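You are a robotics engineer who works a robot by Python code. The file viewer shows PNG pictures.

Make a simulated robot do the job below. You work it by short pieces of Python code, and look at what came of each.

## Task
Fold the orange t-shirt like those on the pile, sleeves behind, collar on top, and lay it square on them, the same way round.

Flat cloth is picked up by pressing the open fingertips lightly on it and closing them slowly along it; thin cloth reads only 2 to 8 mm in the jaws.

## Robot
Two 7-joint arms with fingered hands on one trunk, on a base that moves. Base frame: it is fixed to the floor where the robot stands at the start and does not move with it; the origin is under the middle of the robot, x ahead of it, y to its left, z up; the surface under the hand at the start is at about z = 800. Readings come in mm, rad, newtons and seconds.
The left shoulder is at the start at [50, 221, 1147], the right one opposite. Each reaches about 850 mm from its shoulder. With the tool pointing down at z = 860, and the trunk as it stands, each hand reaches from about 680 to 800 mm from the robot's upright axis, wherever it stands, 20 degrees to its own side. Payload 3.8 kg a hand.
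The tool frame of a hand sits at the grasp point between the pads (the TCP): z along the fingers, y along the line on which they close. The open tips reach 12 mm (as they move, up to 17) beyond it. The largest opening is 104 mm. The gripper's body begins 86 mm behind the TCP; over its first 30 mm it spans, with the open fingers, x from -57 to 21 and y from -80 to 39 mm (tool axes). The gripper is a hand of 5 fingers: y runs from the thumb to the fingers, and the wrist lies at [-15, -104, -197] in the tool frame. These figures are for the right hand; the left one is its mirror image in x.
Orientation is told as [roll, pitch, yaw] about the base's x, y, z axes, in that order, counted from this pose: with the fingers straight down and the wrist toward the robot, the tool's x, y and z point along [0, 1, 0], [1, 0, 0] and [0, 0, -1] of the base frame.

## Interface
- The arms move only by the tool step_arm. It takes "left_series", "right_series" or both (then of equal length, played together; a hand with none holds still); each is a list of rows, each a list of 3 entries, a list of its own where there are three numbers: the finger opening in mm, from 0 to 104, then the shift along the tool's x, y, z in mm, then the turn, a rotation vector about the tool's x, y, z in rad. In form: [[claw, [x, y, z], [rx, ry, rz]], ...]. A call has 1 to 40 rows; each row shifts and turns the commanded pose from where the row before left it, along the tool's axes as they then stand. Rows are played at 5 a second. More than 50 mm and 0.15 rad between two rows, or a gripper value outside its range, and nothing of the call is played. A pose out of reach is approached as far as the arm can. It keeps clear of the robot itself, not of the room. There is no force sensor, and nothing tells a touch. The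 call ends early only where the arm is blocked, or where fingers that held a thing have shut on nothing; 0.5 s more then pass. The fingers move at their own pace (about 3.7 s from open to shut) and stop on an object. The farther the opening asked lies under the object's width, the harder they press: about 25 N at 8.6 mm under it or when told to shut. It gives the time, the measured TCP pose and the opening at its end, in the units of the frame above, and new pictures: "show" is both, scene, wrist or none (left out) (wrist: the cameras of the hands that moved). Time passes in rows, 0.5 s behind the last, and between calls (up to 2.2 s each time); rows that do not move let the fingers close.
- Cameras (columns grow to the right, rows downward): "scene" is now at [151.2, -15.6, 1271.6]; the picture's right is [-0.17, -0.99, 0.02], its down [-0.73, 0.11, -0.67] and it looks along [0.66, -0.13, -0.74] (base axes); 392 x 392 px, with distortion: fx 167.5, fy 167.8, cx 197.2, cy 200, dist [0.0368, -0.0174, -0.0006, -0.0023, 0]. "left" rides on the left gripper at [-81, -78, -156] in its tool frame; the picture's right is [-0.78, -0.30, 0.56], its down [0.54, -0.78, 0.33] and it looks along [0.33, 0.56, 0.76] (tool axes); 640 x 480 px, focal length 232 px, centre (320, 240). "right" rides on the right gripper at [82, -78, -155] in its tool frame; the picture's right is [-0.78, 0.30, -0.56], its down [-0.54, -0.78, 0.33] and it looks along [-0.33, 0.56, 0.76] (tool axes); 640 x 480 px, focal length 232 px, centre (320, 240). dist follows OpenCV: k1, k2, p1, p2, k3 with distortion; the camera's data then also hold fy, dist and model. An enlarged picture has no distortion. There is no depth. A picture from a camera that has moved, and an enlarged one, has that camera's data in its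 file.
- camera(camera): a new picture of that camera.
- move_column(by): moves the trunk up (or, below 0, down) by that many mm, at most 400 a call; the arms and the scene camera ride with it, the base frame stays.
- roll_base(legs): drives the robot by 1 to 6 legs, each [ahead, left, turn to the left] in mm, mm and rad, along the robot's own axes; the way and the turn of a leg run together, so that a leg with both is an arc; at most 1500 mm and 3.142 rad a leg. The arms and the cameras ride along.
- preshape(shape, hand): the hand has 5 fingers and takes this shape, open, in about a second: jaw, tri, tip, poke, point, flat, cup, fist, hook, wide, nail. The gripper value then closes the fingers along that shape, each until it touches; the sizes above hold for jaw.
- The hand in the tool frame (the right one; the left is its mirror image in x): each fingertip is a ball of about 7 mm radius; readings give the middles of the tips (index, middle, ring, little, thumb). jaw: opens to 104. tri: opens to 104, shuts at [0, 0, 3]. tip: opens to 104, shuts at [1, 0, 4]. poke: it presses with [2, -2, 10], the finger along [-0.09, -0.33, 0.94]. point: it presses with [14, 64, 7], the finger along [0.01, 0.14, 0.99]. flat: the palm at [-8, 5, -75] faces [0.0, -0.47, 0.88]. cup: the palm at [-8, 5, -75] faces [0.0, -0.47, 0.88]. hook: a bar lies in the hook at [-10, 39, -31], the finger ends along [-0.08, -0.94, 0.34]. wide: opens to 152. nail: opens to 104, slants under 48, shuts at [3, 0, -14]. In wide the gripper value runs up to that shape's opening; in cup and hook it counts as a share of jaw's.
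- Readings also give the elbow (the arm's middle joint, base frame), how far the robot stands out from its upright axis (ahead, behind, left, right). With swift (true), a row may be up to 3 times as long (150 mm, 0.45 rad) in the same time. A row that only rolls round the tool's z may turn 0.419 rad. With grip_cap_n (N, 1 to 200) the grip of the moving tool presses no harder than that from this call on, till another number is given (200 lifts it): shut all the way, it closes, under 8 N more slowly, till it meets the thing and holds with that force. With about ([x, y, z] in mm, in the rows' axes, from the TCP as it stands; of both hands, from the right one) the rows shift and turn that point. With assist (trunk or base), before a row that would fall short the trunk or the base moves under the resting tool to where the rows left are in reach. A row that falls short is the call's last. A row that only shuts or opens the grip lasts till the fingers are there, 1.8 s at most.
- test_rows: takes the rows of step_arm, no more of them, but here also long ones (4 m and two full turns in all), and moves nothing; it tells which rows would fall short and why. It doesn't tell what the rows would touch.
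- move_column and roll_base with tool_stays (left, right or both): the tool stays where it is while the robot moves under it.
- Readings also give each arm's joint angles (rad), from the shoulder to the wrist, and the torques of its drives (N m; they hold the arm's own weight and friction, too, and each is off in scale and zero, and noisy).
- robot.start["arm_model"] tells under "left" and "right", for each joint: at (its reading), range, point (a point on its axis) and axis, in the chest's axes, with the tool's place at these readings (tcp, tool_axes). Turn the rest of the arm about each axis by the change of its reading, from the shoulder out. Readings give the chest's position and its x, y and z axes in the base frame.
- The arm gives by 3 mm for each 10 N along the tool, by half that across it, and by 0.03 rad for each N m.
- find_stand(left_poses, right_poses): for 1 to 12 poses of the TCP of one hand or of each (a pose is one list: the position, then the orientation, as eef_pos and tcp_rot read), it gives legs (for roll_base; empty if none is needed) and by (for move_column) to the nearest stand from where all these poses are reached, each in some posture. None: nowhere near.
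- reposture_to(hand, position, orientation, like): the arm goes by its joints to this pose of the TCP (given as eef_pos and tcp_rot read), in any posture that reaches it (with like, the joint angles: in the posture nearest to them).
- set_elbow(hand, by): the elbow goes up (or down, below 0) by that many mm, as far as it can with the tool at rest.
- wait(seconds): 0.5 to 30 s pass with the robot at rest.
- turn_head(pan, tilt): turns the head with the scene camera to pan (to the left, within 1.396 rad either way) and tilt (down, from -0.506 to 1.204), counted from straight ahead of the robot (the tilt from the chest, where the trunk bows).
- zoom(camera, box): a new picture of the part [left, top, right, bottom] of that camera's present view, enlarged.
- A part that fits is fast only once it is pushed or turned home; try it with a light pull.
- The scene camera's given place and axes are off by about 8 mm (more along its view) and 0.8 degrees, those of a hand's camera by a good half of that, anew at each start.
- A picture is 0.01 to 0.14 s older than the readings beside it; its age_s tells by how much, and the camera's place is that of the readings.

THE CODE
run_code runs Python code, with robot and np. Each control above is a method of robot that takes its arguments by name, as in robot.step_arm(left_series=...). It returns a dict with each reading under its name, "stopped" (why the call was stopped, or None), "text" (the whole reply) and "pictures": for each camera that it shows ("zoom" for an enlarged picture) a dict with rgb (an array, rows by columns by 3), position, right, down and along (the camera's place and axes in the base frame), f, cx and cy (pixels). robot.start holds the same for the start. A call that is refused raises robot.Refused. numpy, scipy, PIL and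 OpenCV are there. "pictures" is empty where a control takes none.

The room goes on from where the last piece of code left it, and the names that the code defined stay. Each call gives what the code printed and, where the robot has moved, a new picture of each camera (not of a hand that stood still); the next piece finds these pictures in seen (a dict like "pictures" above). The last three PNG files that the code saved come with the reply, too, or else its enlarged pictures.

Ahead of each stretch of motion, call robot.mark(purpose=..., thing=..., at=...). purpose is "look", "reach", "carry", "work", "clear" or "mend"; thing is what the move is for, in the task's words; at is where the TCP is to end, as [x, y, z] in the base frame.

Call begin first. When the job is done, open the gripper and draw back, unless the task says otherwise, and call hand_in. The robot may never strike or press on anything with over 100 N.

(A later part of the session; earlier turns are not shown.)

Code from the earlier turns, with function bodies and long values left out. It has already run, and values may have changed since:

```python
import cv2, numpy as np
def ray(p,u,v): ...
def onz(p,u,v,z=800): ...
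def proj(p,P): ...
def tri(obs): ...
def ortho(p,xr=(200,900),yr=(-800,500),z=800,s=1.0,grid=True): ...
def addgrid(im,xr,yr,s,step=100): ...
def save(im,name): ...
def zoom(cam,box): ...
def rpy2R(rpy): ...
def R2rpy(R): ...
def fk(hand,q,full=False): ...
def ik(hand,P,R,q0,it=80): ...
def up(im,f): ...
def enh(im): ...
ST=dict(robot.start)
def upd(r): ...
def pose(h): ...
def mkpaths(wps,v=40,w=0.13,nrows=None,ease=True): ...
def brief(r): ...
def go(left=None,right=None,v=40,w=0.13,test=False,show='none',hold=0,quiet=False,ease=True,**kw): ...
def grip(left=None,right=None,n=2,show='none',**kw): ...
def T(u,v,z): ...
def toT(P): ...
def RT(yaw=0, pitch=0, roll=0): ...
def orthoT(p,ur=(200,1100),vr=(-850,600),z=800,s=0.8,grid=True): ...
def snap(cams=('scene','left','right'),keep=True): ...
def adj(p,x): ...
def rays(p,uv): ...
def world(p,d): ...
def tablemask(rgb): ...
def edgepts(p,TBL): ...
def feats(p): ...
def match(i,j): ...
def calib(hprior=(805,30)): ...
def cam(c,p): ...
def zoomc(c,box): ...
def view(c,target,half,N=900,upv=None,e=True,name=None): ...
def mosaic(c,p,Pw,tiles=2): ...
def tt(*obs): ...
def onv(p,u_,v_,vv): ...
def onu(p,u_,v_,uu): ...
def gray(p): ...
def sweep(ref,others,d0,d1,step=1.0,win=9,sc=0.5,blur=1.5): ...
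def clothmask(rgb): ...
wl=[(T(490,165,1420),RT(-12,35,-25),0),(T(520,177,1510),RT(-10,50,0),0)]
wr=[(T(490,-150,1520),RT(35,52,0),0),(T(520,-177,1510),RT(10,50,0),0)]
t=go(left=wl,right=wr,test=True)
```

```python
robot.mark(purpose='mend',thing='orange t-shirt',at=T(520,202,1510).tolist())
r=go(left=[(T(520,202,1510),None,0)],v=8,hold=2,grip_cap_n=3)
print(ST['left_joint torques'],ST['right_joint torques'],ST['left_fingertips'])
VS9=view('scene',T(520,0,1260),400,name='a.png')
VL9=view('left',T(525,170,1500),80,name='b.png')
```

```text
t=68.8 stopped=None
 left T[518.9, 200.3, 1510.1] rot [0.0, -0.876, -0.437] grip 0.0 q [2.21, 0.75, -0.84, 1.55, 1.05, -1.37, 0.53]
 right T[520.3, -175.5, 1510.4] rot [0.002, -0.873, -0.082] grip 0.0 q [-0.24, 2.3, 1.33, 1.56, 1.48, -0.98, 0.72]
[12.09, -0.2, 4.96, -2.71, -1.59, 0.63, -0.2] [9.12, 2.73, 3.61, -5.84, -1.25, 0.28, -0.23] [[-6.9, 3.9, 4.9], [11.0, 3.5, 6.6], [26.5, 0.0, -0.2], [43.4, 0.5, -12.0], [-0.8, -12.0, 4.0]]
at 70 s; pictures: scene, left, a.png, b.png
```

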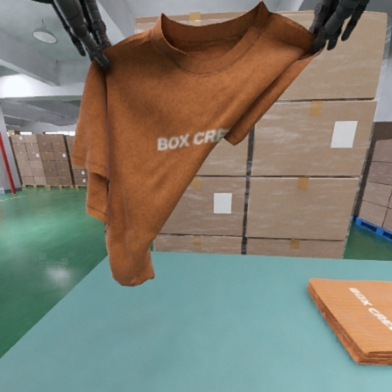

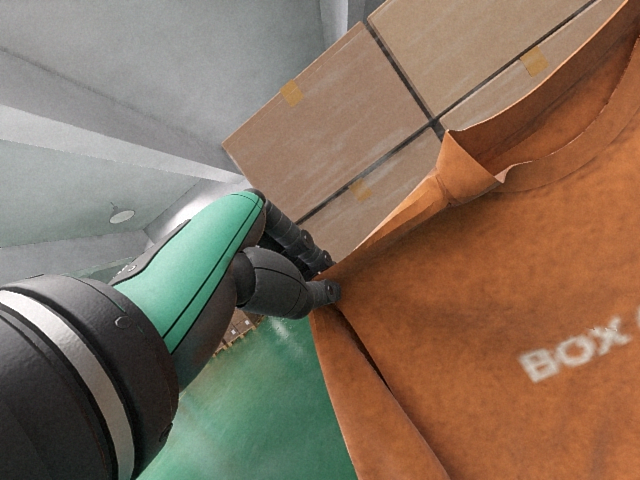

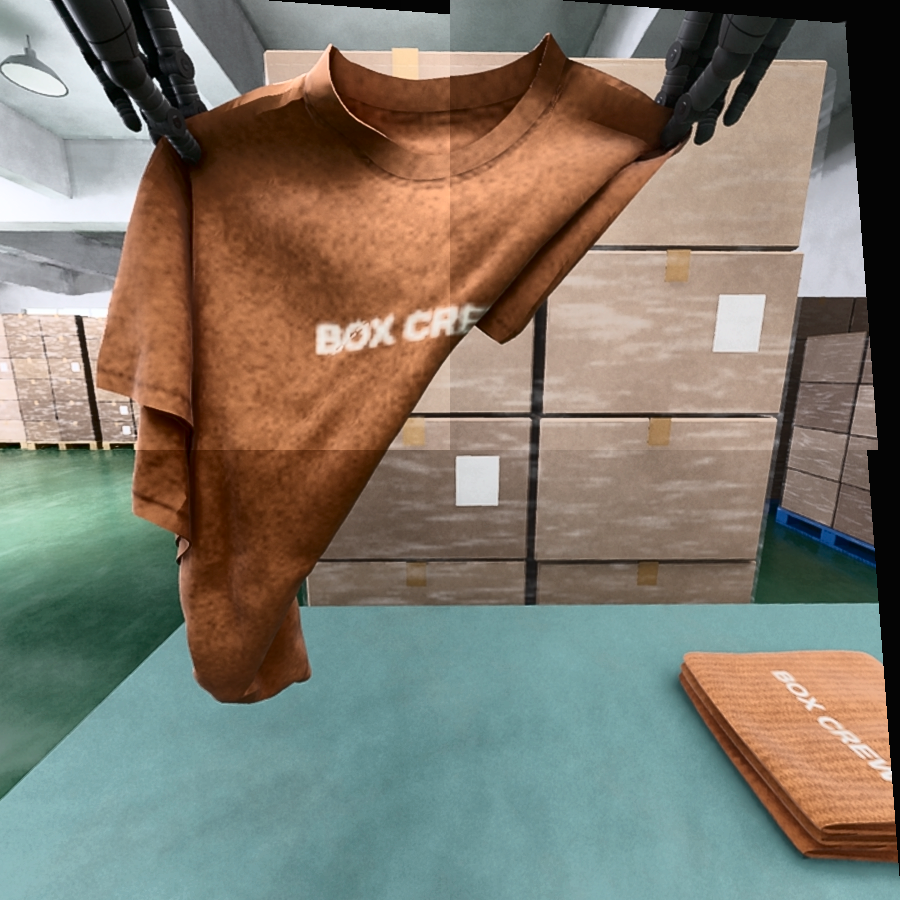

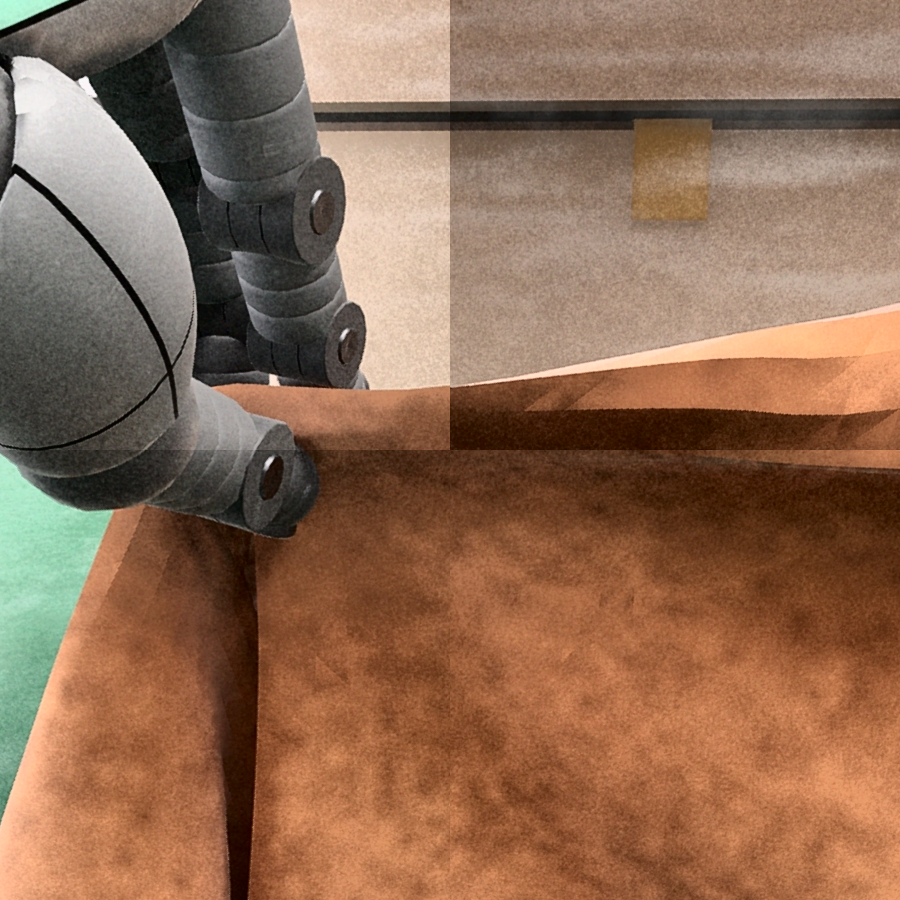

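```python
wl=[(T(500,150,1350),RT(-12,20,-45),0),(T(480,50,1250),RT(-12,0,-85),0)]
wr=[(T(480,-130,1535),RT(50,56,0),0),(T(450,-80,1555),RT(87,60,0),0)]
t=go(left=wl,right=wr,test=True)
if 'every row is in reach' in t:
    robot.mark(purpose='mend',thing='orange t-shirt (other shoulder)',at=T(490,90,1230).tolist())
    r=go(left=wl,right=wr,v=35,grip_cap_n=200)
    r=grip(left=36,n=1)
    r=go(left=[(T(490,90,1230),RT(-12,0,-88),36)],v=25)
```

```text
15 rows; [('every row is in reach', '')]
t=74.3 stopped=None
 left T[480.7, 51.7, 1250.2] rot [-1.485, 0.005, -0.464] grip 0.0 q [1.17, 0.96, -0.59, 2.0, 1.92, -0.71, 1.16]
 right T[451.0, -80.9, 1553.6] rot [0.0, -1.04, 1.253] grip 0.0 q [-0.83, 2.55, 2.02, 0.9, 2.77, -1.19, -0.61]
t=75.4 stopped=None
 left T[480.7, 51.9, 1250.2] rot [-1.484, 0.005, -0.464] grip 35.6 q [1.17, 0.96, -0.59, 1.99, 1.92, -0.71, 1.16]
 right T[450.4, -81.2, 1554.0] rot [0.001, -1.04, 1.25] grip 0.0 q [-0.82, 2.55, 2.02, 0.91, 2.77, -1.19, -0.61]
t=76.4 stopped=None
 left T[489.8, 89.8, 1229.9] rot [-1.532, -0.007, -0.469] grip 36.0 q [0.99, 0.99, -0.46, 1.96, 2.08, -0.73, 0.95]
 right T[450.4, -81.6, 1554.1] rot [0.001, -1.04, 1.25] grip 0.0 q [-0.82, 2.55, 2.02, 0.91, 2.77, -1.19, -0.61]
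at 76 s; pictures: scene, right, left
```

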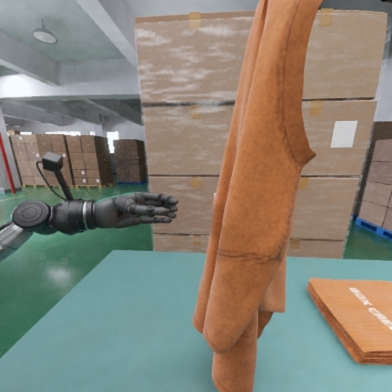

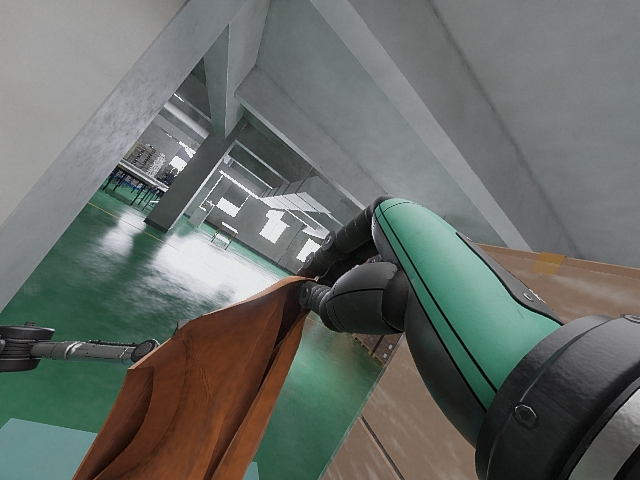

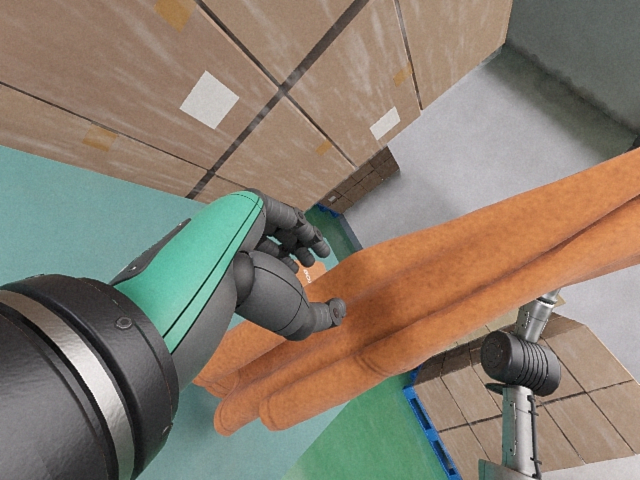

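```python
VL8=view('left',T(465,-15,1260),130,name='a.png')
VS8=view('scene',T(465,-15,1260),160,name='b.png')
```

```text
at 79 s; pictures: a.png, b.png
```

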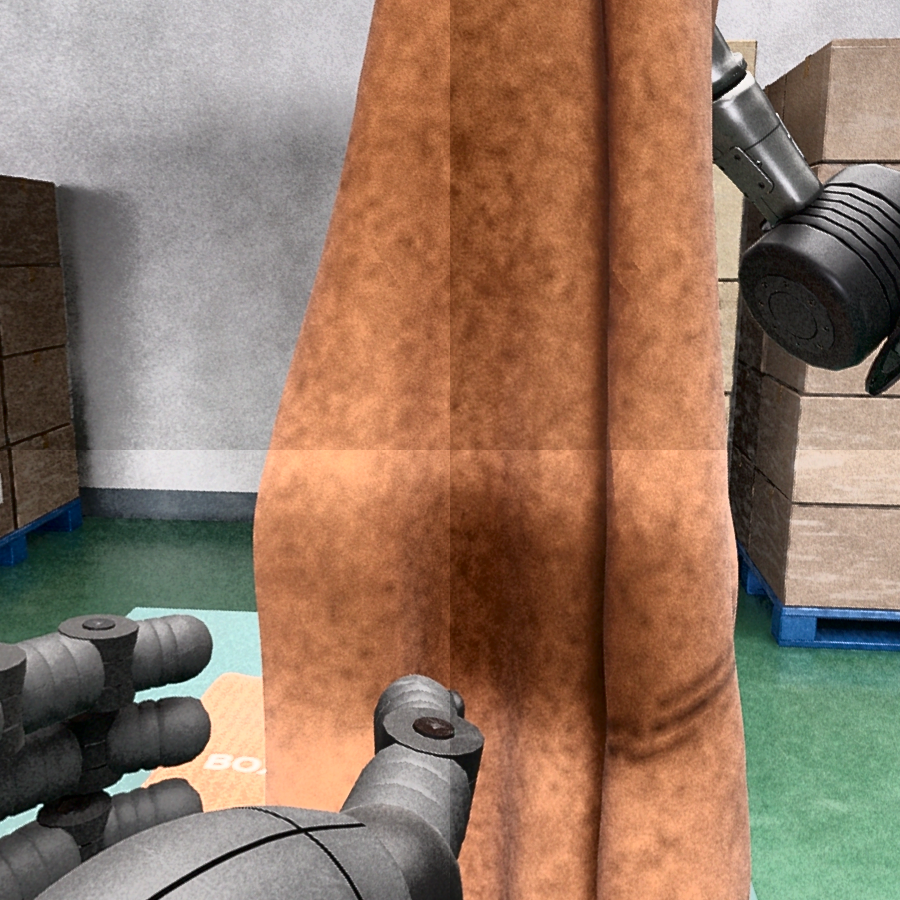

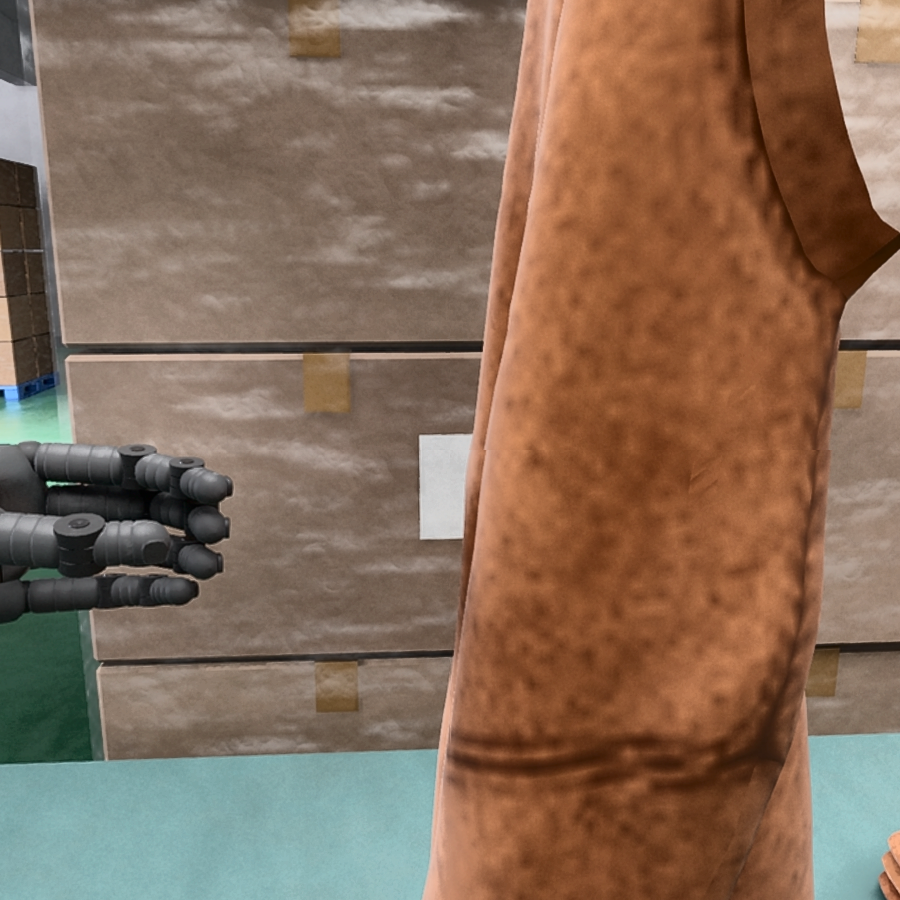

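```python
VR8=view('right',T(430,-70,1330),170,name='a.png')
VS8=view('scene',T(430,-70,1250),330,name='b.png')
print(toT(VR8['position']),toT(VS8['position']))
```

```text
[ 363.0998 -243.5913 1571.2491] [ 163.3324    4.4459 1329.6905]
at 81 s; pictures: a.png, b.png
```

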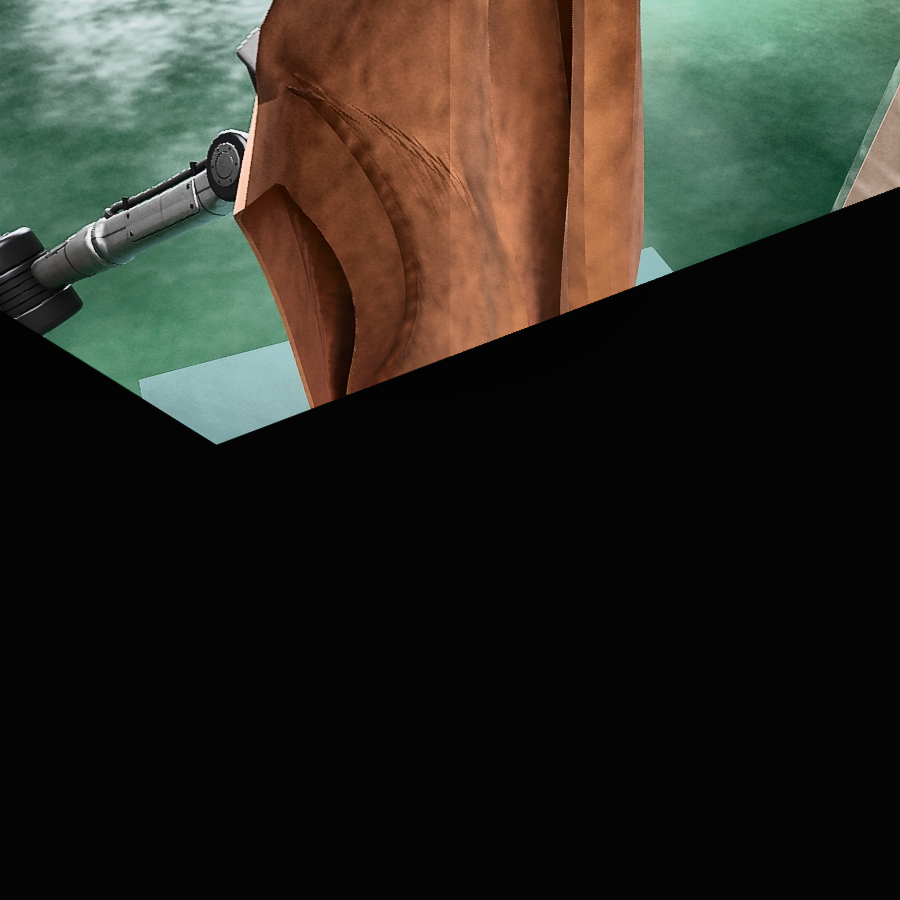

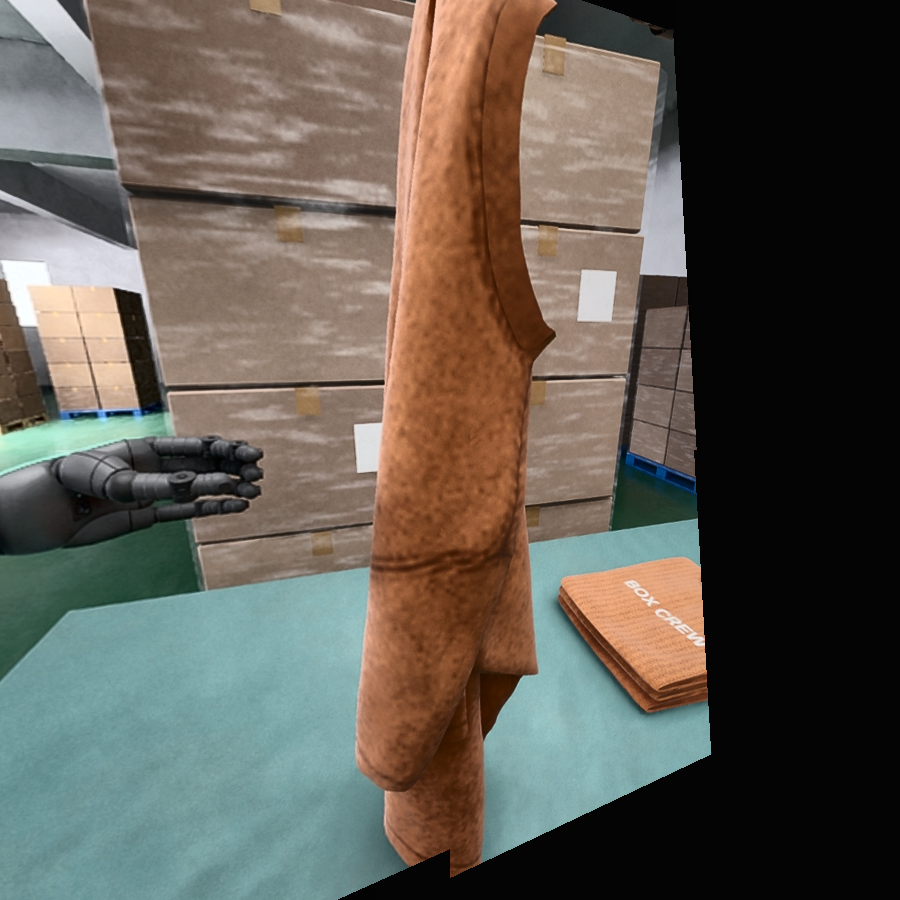

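```python
wr=[(T(500,-90,1555),RT(30,58,0),0),(T(590,-90,1555),RT(-28,58,0),0)]
wl=[(T(470,130,1225),RT(10,0,-88),40),(T(490,90,1220),RT(35,0,-88),40)]
t=go(left=wl,right=wr,test=True,w=0.11)
if 'every row is in reach' in t:
    robot.mark(purpose='mend',thing='orange t-shirt (other shoulder)',at=wl[-1][0].tolist())
    r=go(left=wl,right=wr,w=0.11)
```

```text
20 rows; [('right hand would fall short', 'row 15, 16, 17, 18, 19, 20 (row 15: joint 2 at its end (1 is at the shoulder); short by 9.0 mm and 0.105 rad; another posture of the arm reaches the last pose; with assist the robot looks for a place from which the rows are in reach)')]
at 81 s; pictures: scene
```

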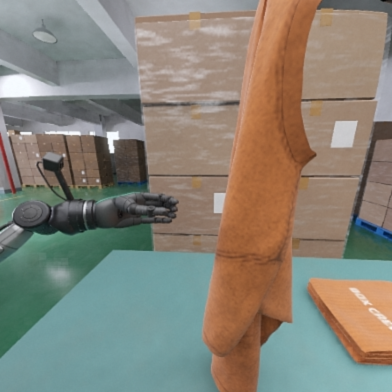

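```python
VL8=view('left',T(580,-30,1260),150,name='a.png')
VS8=view('scene',T(580,-30,1260),170,name='b.png')
```

```text
at 81 s; pictures: a.png, b.png
```

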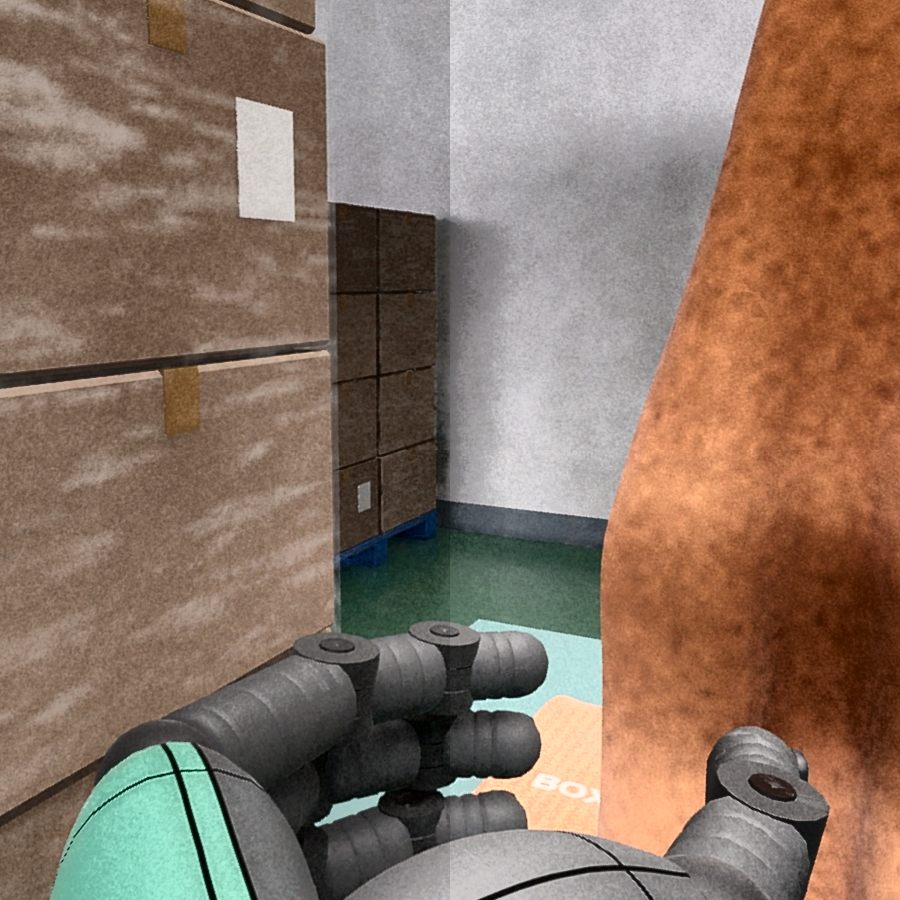

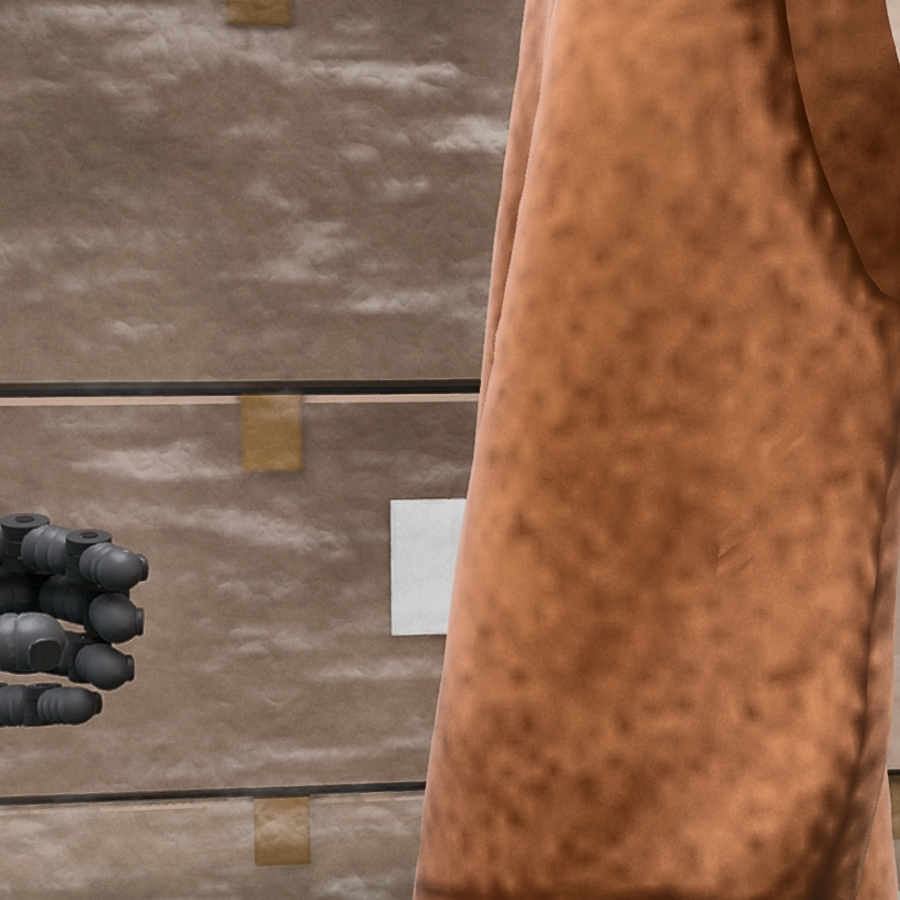

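```python
for e in [(590,-170,1550,-25,58),(580,-200,1550,-25,58),(560,-170,1550,-15,58),(580,-170,1550,-25,70),(580,-230,1550,-30,58)]:
    wr=[(T(500,-130,1555),RT(35,58,0),0),(T(*e[:3]),RT(e[3],e[4],0),0)]
    print(e); t=go(right=wr,test=True,w=0.11)
for e in [(510,-120,1215,50),(520,-150,1215,50),(520,-150,1215,30),(540,-180,1215,40)]:
    print(e); t=go(left=[(T(470,0,1220),RT(25,0,-88),40),(T(*e[:3]),RT(e[3],0,-88),40)],test=True)
```

```text
(590, -170, 1550, -25, 58)
19 rows; [('right hand would fall short', 'row 17, 18, 19 (row 17: joint 2 at its end (1 is at the shoulder); short by 11.0 mm and 0.105 rad; another posture of the arm reaches the last pose; with assist the robot looks for a place from which the rows are in reach)')]
(580, -200, 1550, -25, 58)
19 rows; [('right hand would fall short', 'row 18, 19 (row 18: joint 2 at its end (1 is at the shoulder); short by 11.0 mm and 0.105 rad; another posture of the arm reaches the last pose; with assist the robot looks for a place from which the rows are in reach)')]
(560, -170, 1550, -15, 58)
18 rows; [('right hand would fall short', 'row 18 (row 18: joint 2 at its end (1 is at the shoulder); short by 4.0 mm and 0.052 rad; another posture of the arm reaches the last pose; with assist the robot looks for a place from which the rows are in reach)')]
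(580, -170, 1550, -25, 70)
19 rows; [('right hand would fall short', 'row 18, 19 (row 18: joint 2 at its end (1 is at the shoulder); short by 5.0 mm and 0.052 rad; another posture of the arm reaches the last pose; with assist the robot looks for a place from which the rows are in reach)')]
(580, -230, 1550, -30, 58)
20 rows; [('right hand would fall short', 'row 19, 20 (row 19: joint 2 at its end (1 is at the shoulder); short by 13.0 mm and 0.105 rad; another posture of the arm reaches the last pose; with assist the robot looks for a place from which the rows are in reach)')]
(510, -120, 1215, 50)
10 rows; [('every row is in reach', '')]
(520, -150, 1215, 50)
10 rows; [('every row is in reach', '')]
(520, -150, 1215, 30)
10 rows; [('every row is in reach', '')]
(540, -180, 1215, 40)
11 rows; [('every row is in reach', '')]
at 81 s; pictures: scene
```

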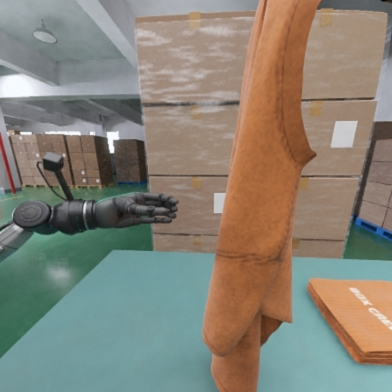

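```python
wr=[(T(495,-135,1555),RT(38,59,0),0),(T(555,-190,1550),RT(-11,60,0),0)]
wl=[(T(465,70,1225),RT(15,0,-88),40),(T(440,-50,1220),RT(45,0,-88),40)]
t=go(left=wl,right=wr,test=True,w=0.11)
if 'every row is in reach' in t:
    robot.mark(purpose='mend',thing='orange t-shirt (other shoulder)',at=wl[-1][0].tolist())
    r=go(left=wl,right=wr,w=0.11)
```

```text
17 rows; [('left hand would fall short', 'row 11, 12, 13, 14, 15, 16, 17 (row 11: joint 4 at its end (1 is at the shoulder); short by 7.0 mm and 0.035 rad; another posture of the arm reaches the last pose; with assist the robot looks for a place from which the rows are in reach)')]
at 81 s; pictures: scene
```

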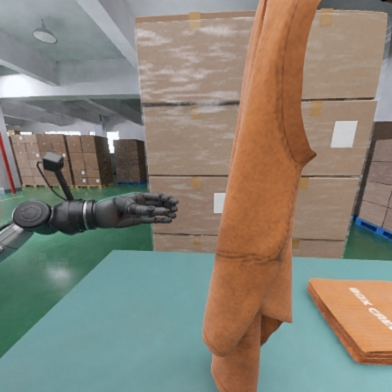

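```python
wl=[(T(485,60,1225),RT(8,0,-88),40),(T(475,-65,1220),RT(32,0,-88),40)]
t=go(left=wl,right=wr,test=True,w=0.11)
if 'every row is in reach' in t:
    robot.mark(purpose='mend',thing='orange t-shirt (other shoulder)',at=wl[-1][0].tolist())
    r=go(left=wl,right=wr,w=0.11)
```

```text
17 rows; [('every row is in reach', '')]
t=85.1 stopped=None
 left T[475.4, -65.0, 1221.1] rot [-1.538, 0.005, 0.293] grip 40.3 q [1.24, 0.44, -0.96, 2.34, 0.08, -1.41, 2.54]
 right T[555.3, -189.0, 1550.0] rot [0.009, -1.047, -0.456] grip 0.0 q [-0.14, 2.53, 1.11, 1.47, 1.12, -1.05, 1.11]
at 85 s; pictures: scene, right, left
```

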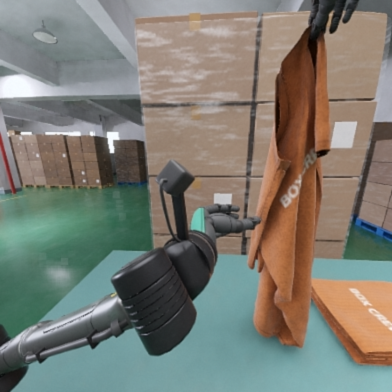

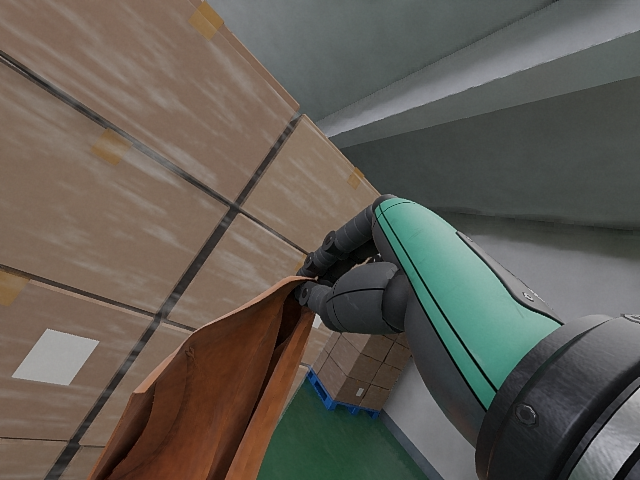

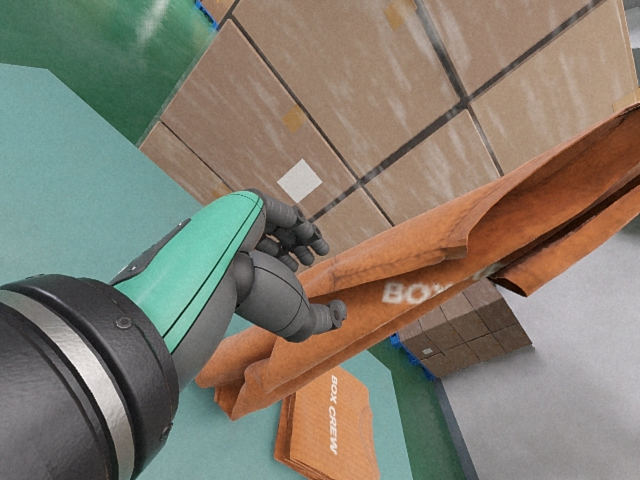

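```python
r=upd(robot.wait(seconds=1.0))
VL8=view('left',T(540,-140,1250),130,name='a.png')
VS8=view('scene',T(540,-140,1250),140,name='b.png')
```

```text
at 89 s; pictures: scene, a.png, b.png
```

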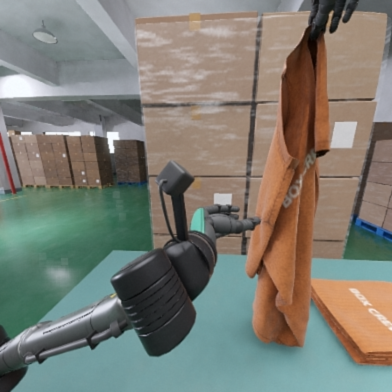

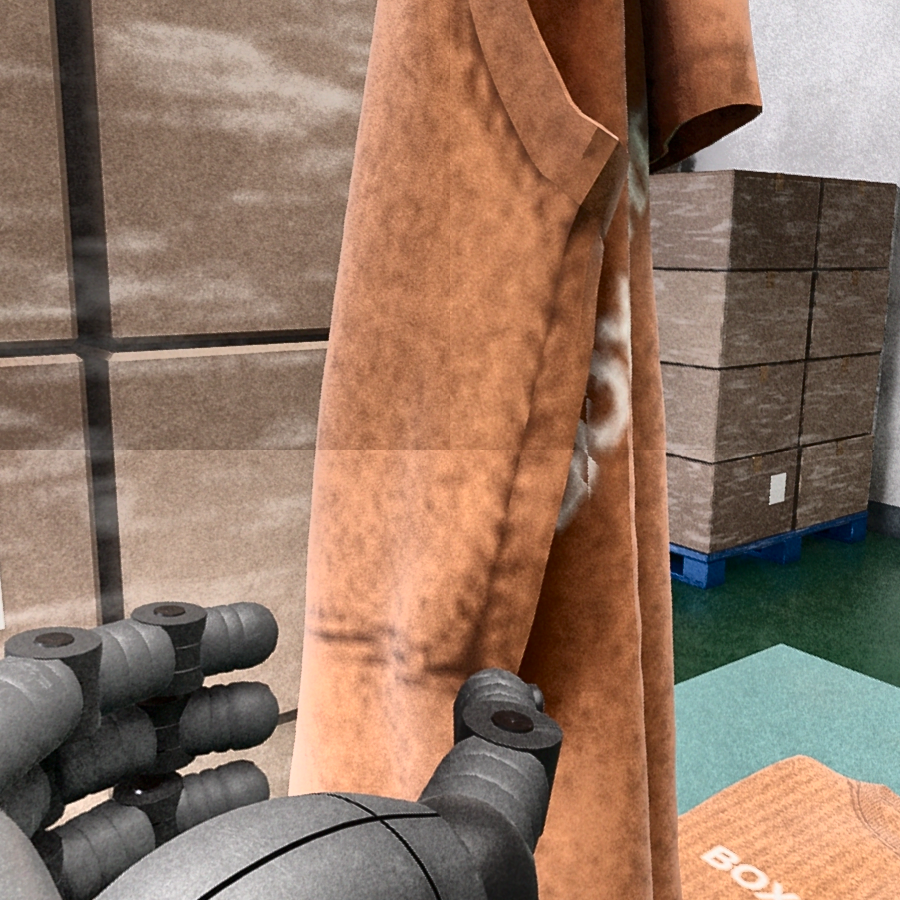

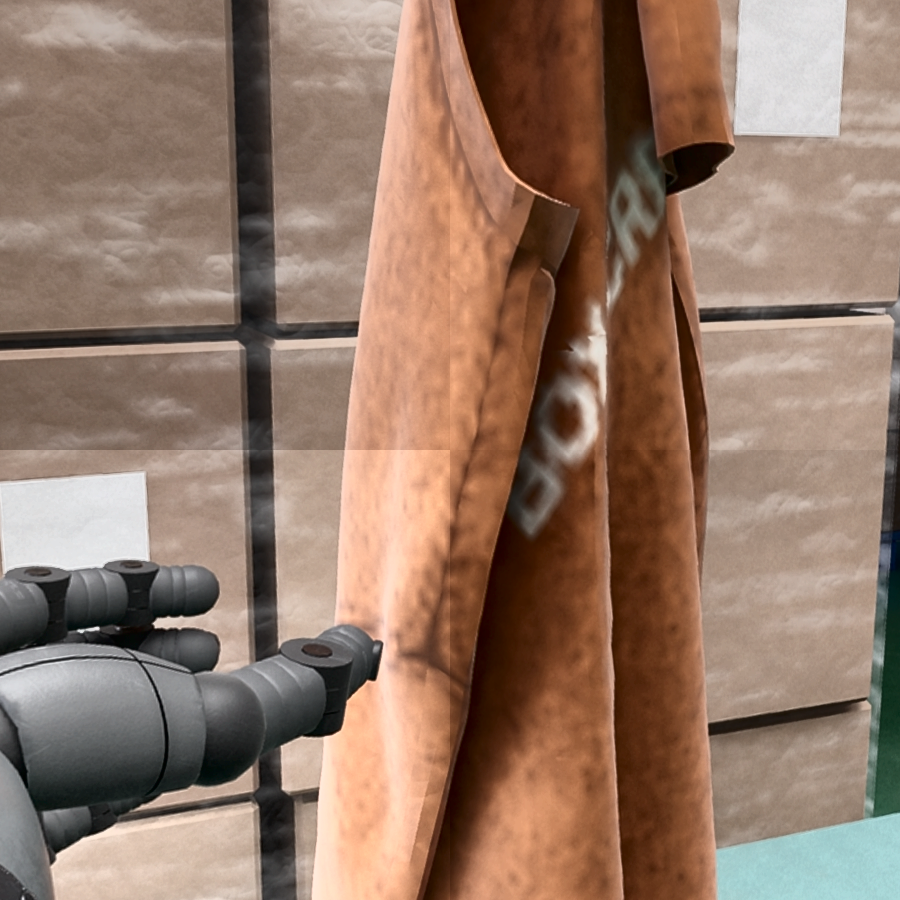

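```python
VL8=view('left',T(540,-140,1250),130,name='a.png')
VS8=view('scene',T(540,-140,1250),140,name='b.png')
print(tt((VL8,578,207),(VS8,515,248)),tt((VL8,618,140),(VS8,535,195)),tt((VL8,470,668),(VS8,432,655)),tt((VL8,562,525),(VS8,530,535)))
def section(ref,oth,d0,d1,bands,ur,vr,name,th=0.55,s=4,win=7,blur=1.5):
    Pw,sc_=sweep(ref,oth,d0,d1,win=win,blur=blur)
    m=cv2.resize(clothmask(ref['rgb']).astype(np.uint8),Pw.shape[:2])>0
    im=np.full((int((ur[1]-ur[0])*s),int((vr[1]-vr[0])*s),3),40,np.uint8)
    for (z0,z1),col in zip(bands,[(255,60,60),(0,220,0),(90,140,255),(255,255,255)]):
        k=m&(sc_>th)&(Pw[...,2]>z0)&(Pw[...,2]<z1)
        for p in Pw[k][::2]: cv2.circle(im,(int((vr[1]-p[1])*s),int((ur[1]-p[0])*s)),1,col,-1)
    save(addgrid(im,ur,vr,s,step=20),name)
section(VL8,[VS8],220,420,[(1190,1220),(1220,1255),(1255,1290),(1290,1325)],(440,660),(-260,-40),'c.png',blur=2.5,win=9)
print(toT(VL8['position']))
```

```text
(array([ 488.2, -138.4, 1315.4]), array([1., 1.])) (array([ 476.5, -138.6, 1329.3]), array([1., 1.])) (array([ 509. , -122.9, 1197.1]), array([1.3, 1.3])) (array([ 505.5, -152.1, 1231.8]), array([1.6, 1.6]))
[ 322.5113   23.8211 1306.9663]
at 89 s; pictures: a.png, b.png, c.png
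```

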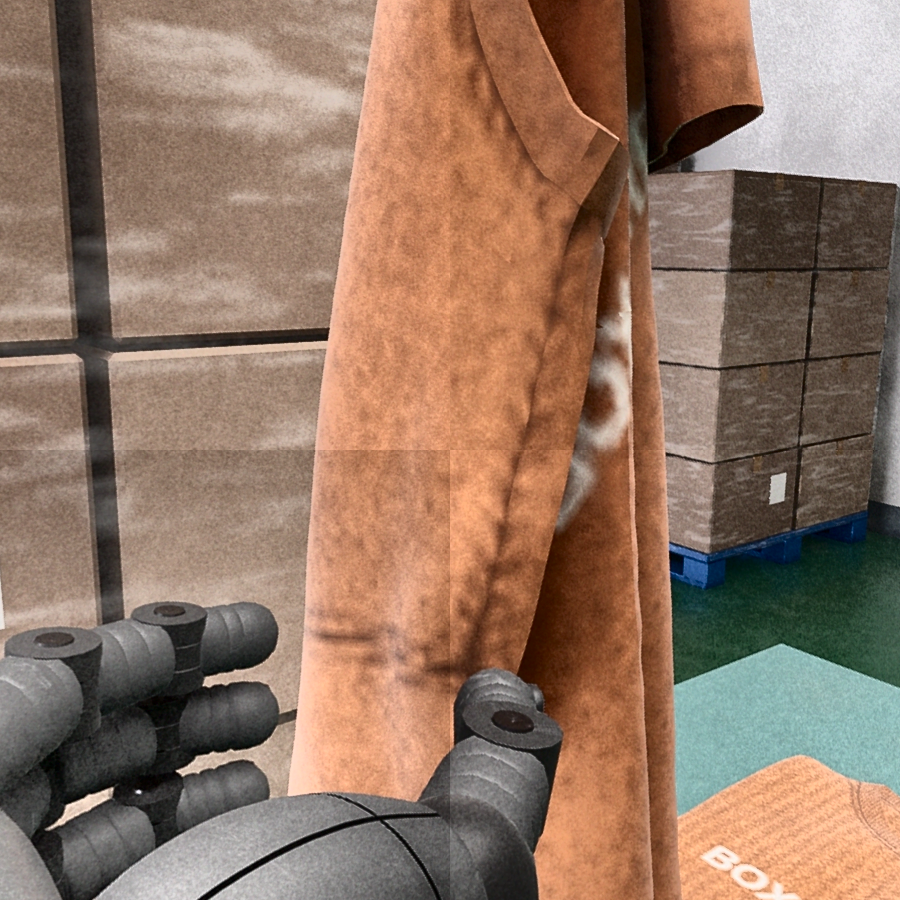

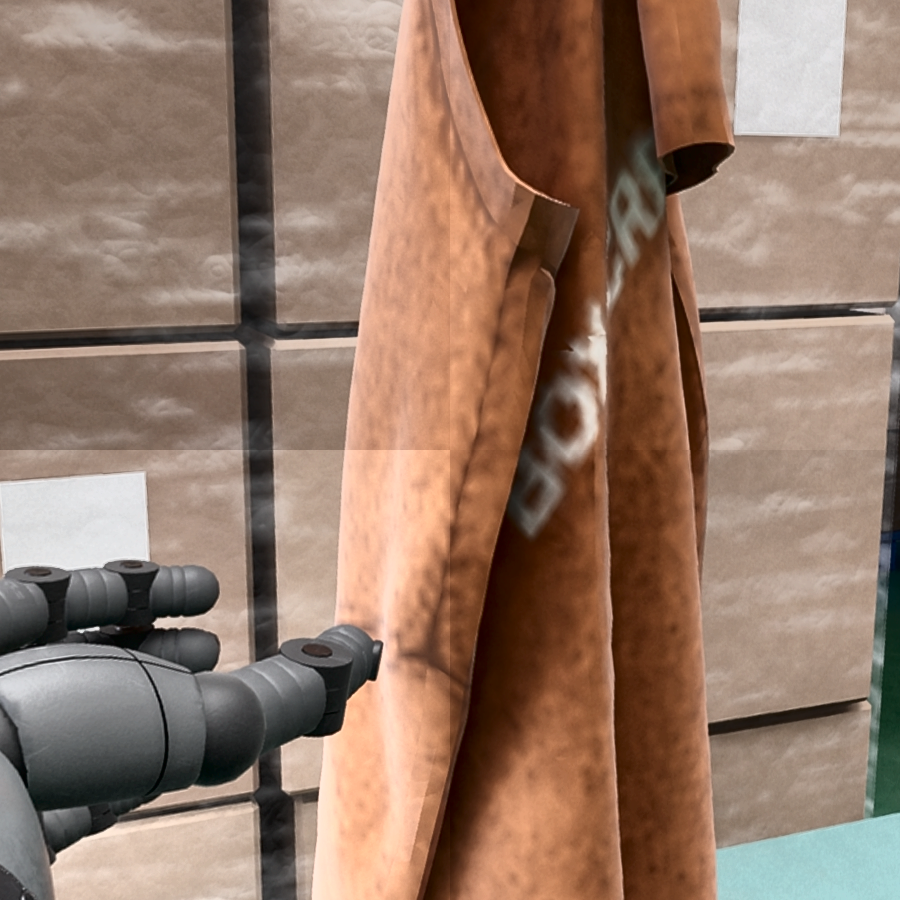

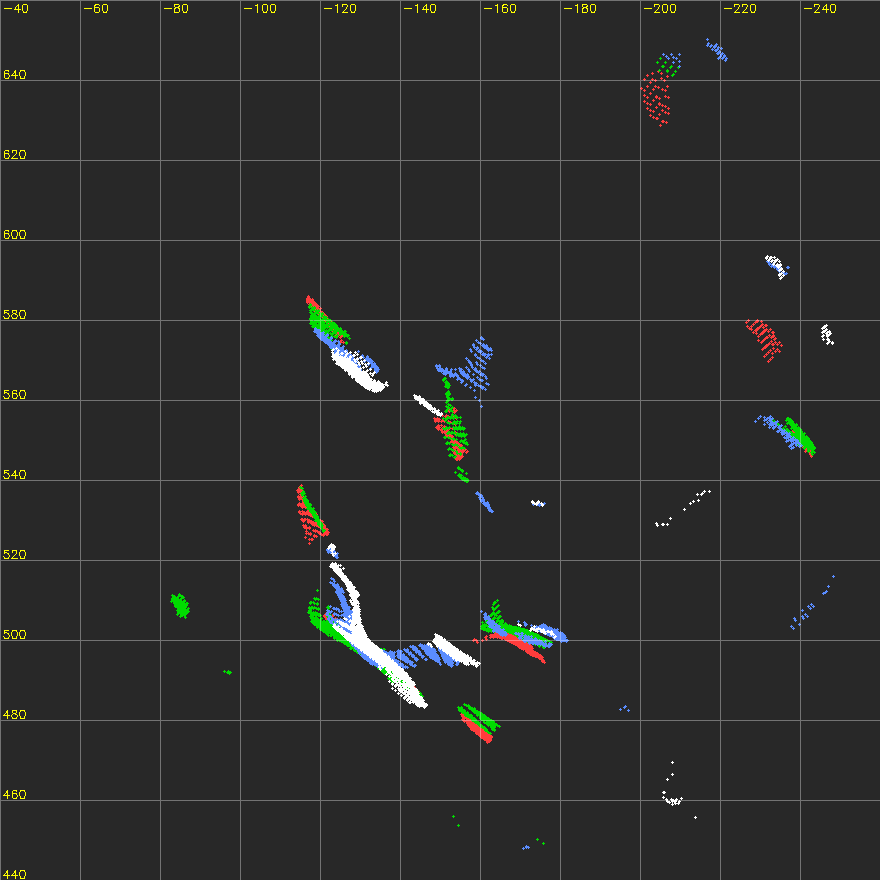

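```python
VLa=view('left',T(515,-145,1245),60,name='a.png')
VSa=view('scene',T(515,-145,1245),60,name='b.png')
```

```text
at 89 s; pictures: a.png, b.png
```

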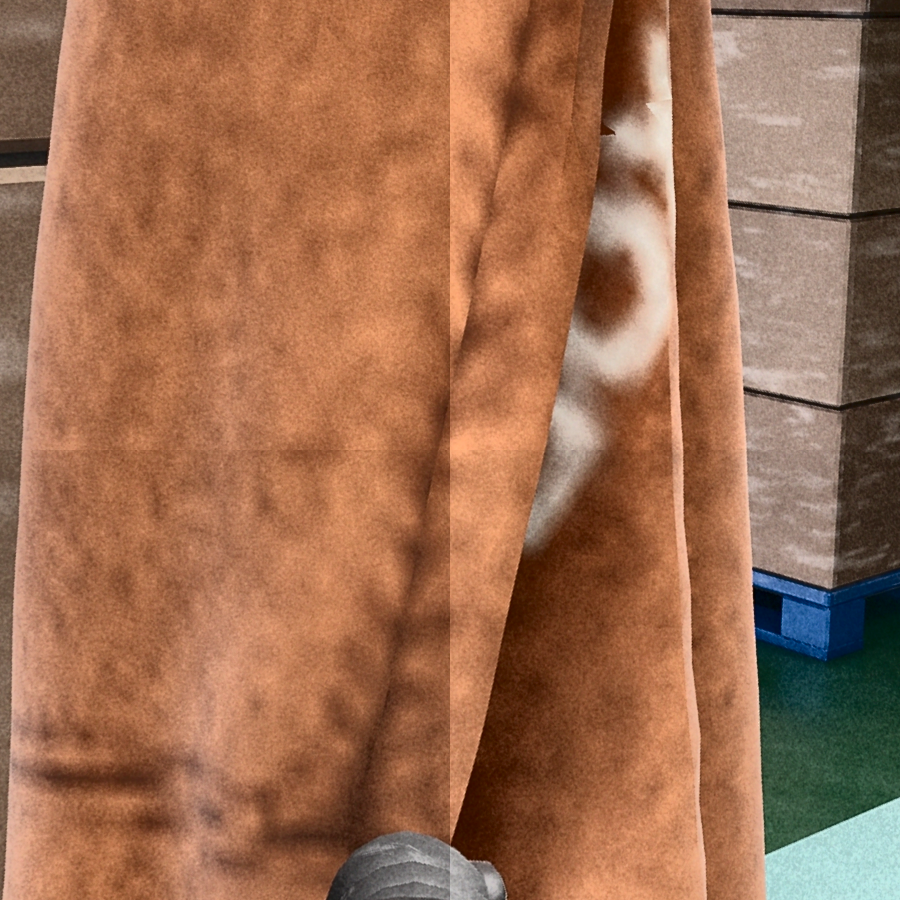

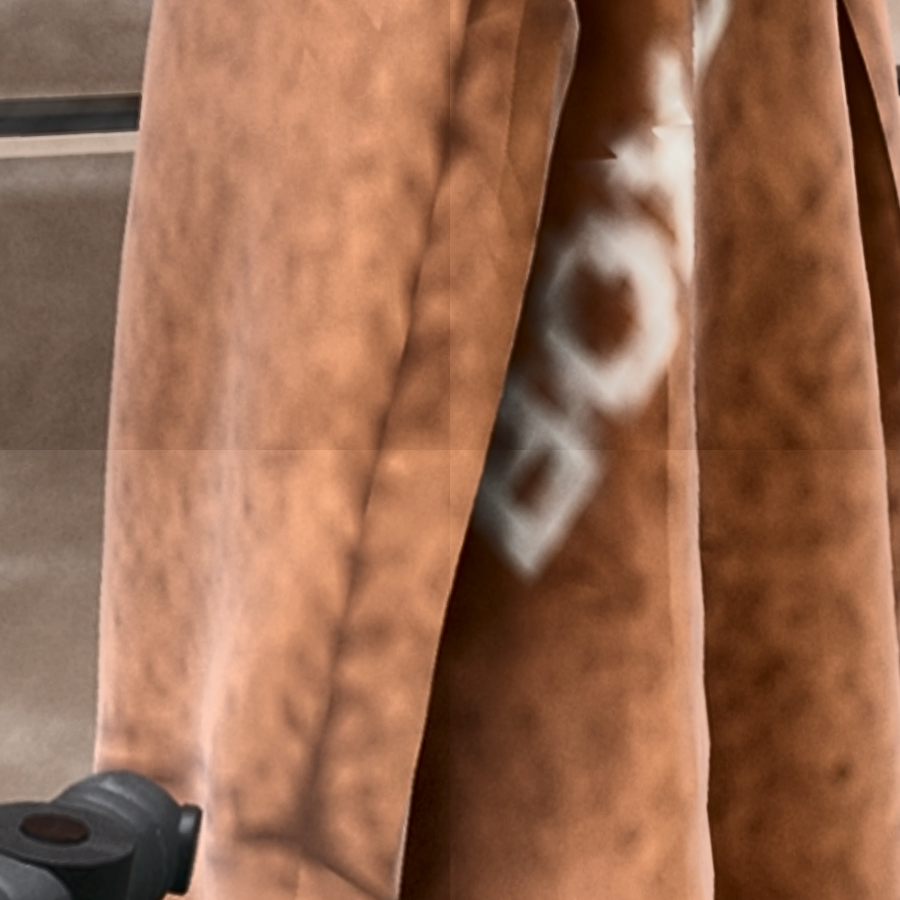

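```python
for n,a,b in [('O',(610,290),(603,315)),('Bbot',(527,556),(527,577)),('Bright',(605,440),(601,462)),('notch',(613,132),(614,156)),('seam1',(515,105),(450,130)),('seam2',(400,630),(345,640)),('seamarm',(355,835),(305,835)),('edge',(492,680),(432,680)),('ridge',(690,680),(700,680))]:
    print(n,tt((VLa,*a),(VSa,*b)))
```

```text
O (array([ 500.9, -160.5, 1265.5]), array([1., 1.]))
Bbot (array([ 509.4, -153.9, 1228.8]), array([0.9, 0.9]))
Bright (array([ 501.9, -161. , 1245.4]), array([0.7, 0.7]))
notch (array([ 503. , -162.8, 1285.8]), array([1., 1.]))
seam1 (array([ 492.3, -135.3, 1291.2]), array([0.7, 0.7]))
seam2 (array([ 501.9, -125.1, 1226. ]), array([1.5, 1.5]))
seamarm (array([ 506.7, -121.2, 1198.3]), array([1.3, 1.3]))
edge (array([ 494.4, -133.9, 1220.6]), array([0.4, 0.4]))
ridge (array([ 495.4, -172.4, 1213.3]), array([1.9, 1.9]))
at 89 s; pictures: none, as the robot has not moved
```

```python
Rg=RT(45,0,-88); Pg=T(511,-127,1219)
wl=[(Pg-35*Rg[:,2],Rg,34),(Pg,Rg,34)]
t=go(left=wl,test=True)
if 'every row is in reach' in t:
    robot.mark(purpose='mend',thing='orange t-shirt (other shoulder)',at=Pg.tolist())
    r=go(left=wl,v=[25,15])
    VLa=view('left',T(512,-130,1225),70,name='a.png')
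    VSa=view('scene',T(512,-130,1225),70,name='b.png')
```

```text
4 rows; [('every row is in reach', '')]
t=90.5 stopped=None
 left T[511.4, -127.0, 1219.0] rot [-1.533, 0.002, 0.527] grip 33.8 q [1.36, 0.1, -1.13, 2.01, -0.17, -1.65, 2.62]
 right T[555.2, -188.7, 1550.2] rot [0.007, -1.047, -0.452] grip 0.0 q [-0.14, 2.53, 1.11, 1.46, 1.12, -1.05, 1.1]
at 91 s; pictures: scene, left, a.png, b.png
```

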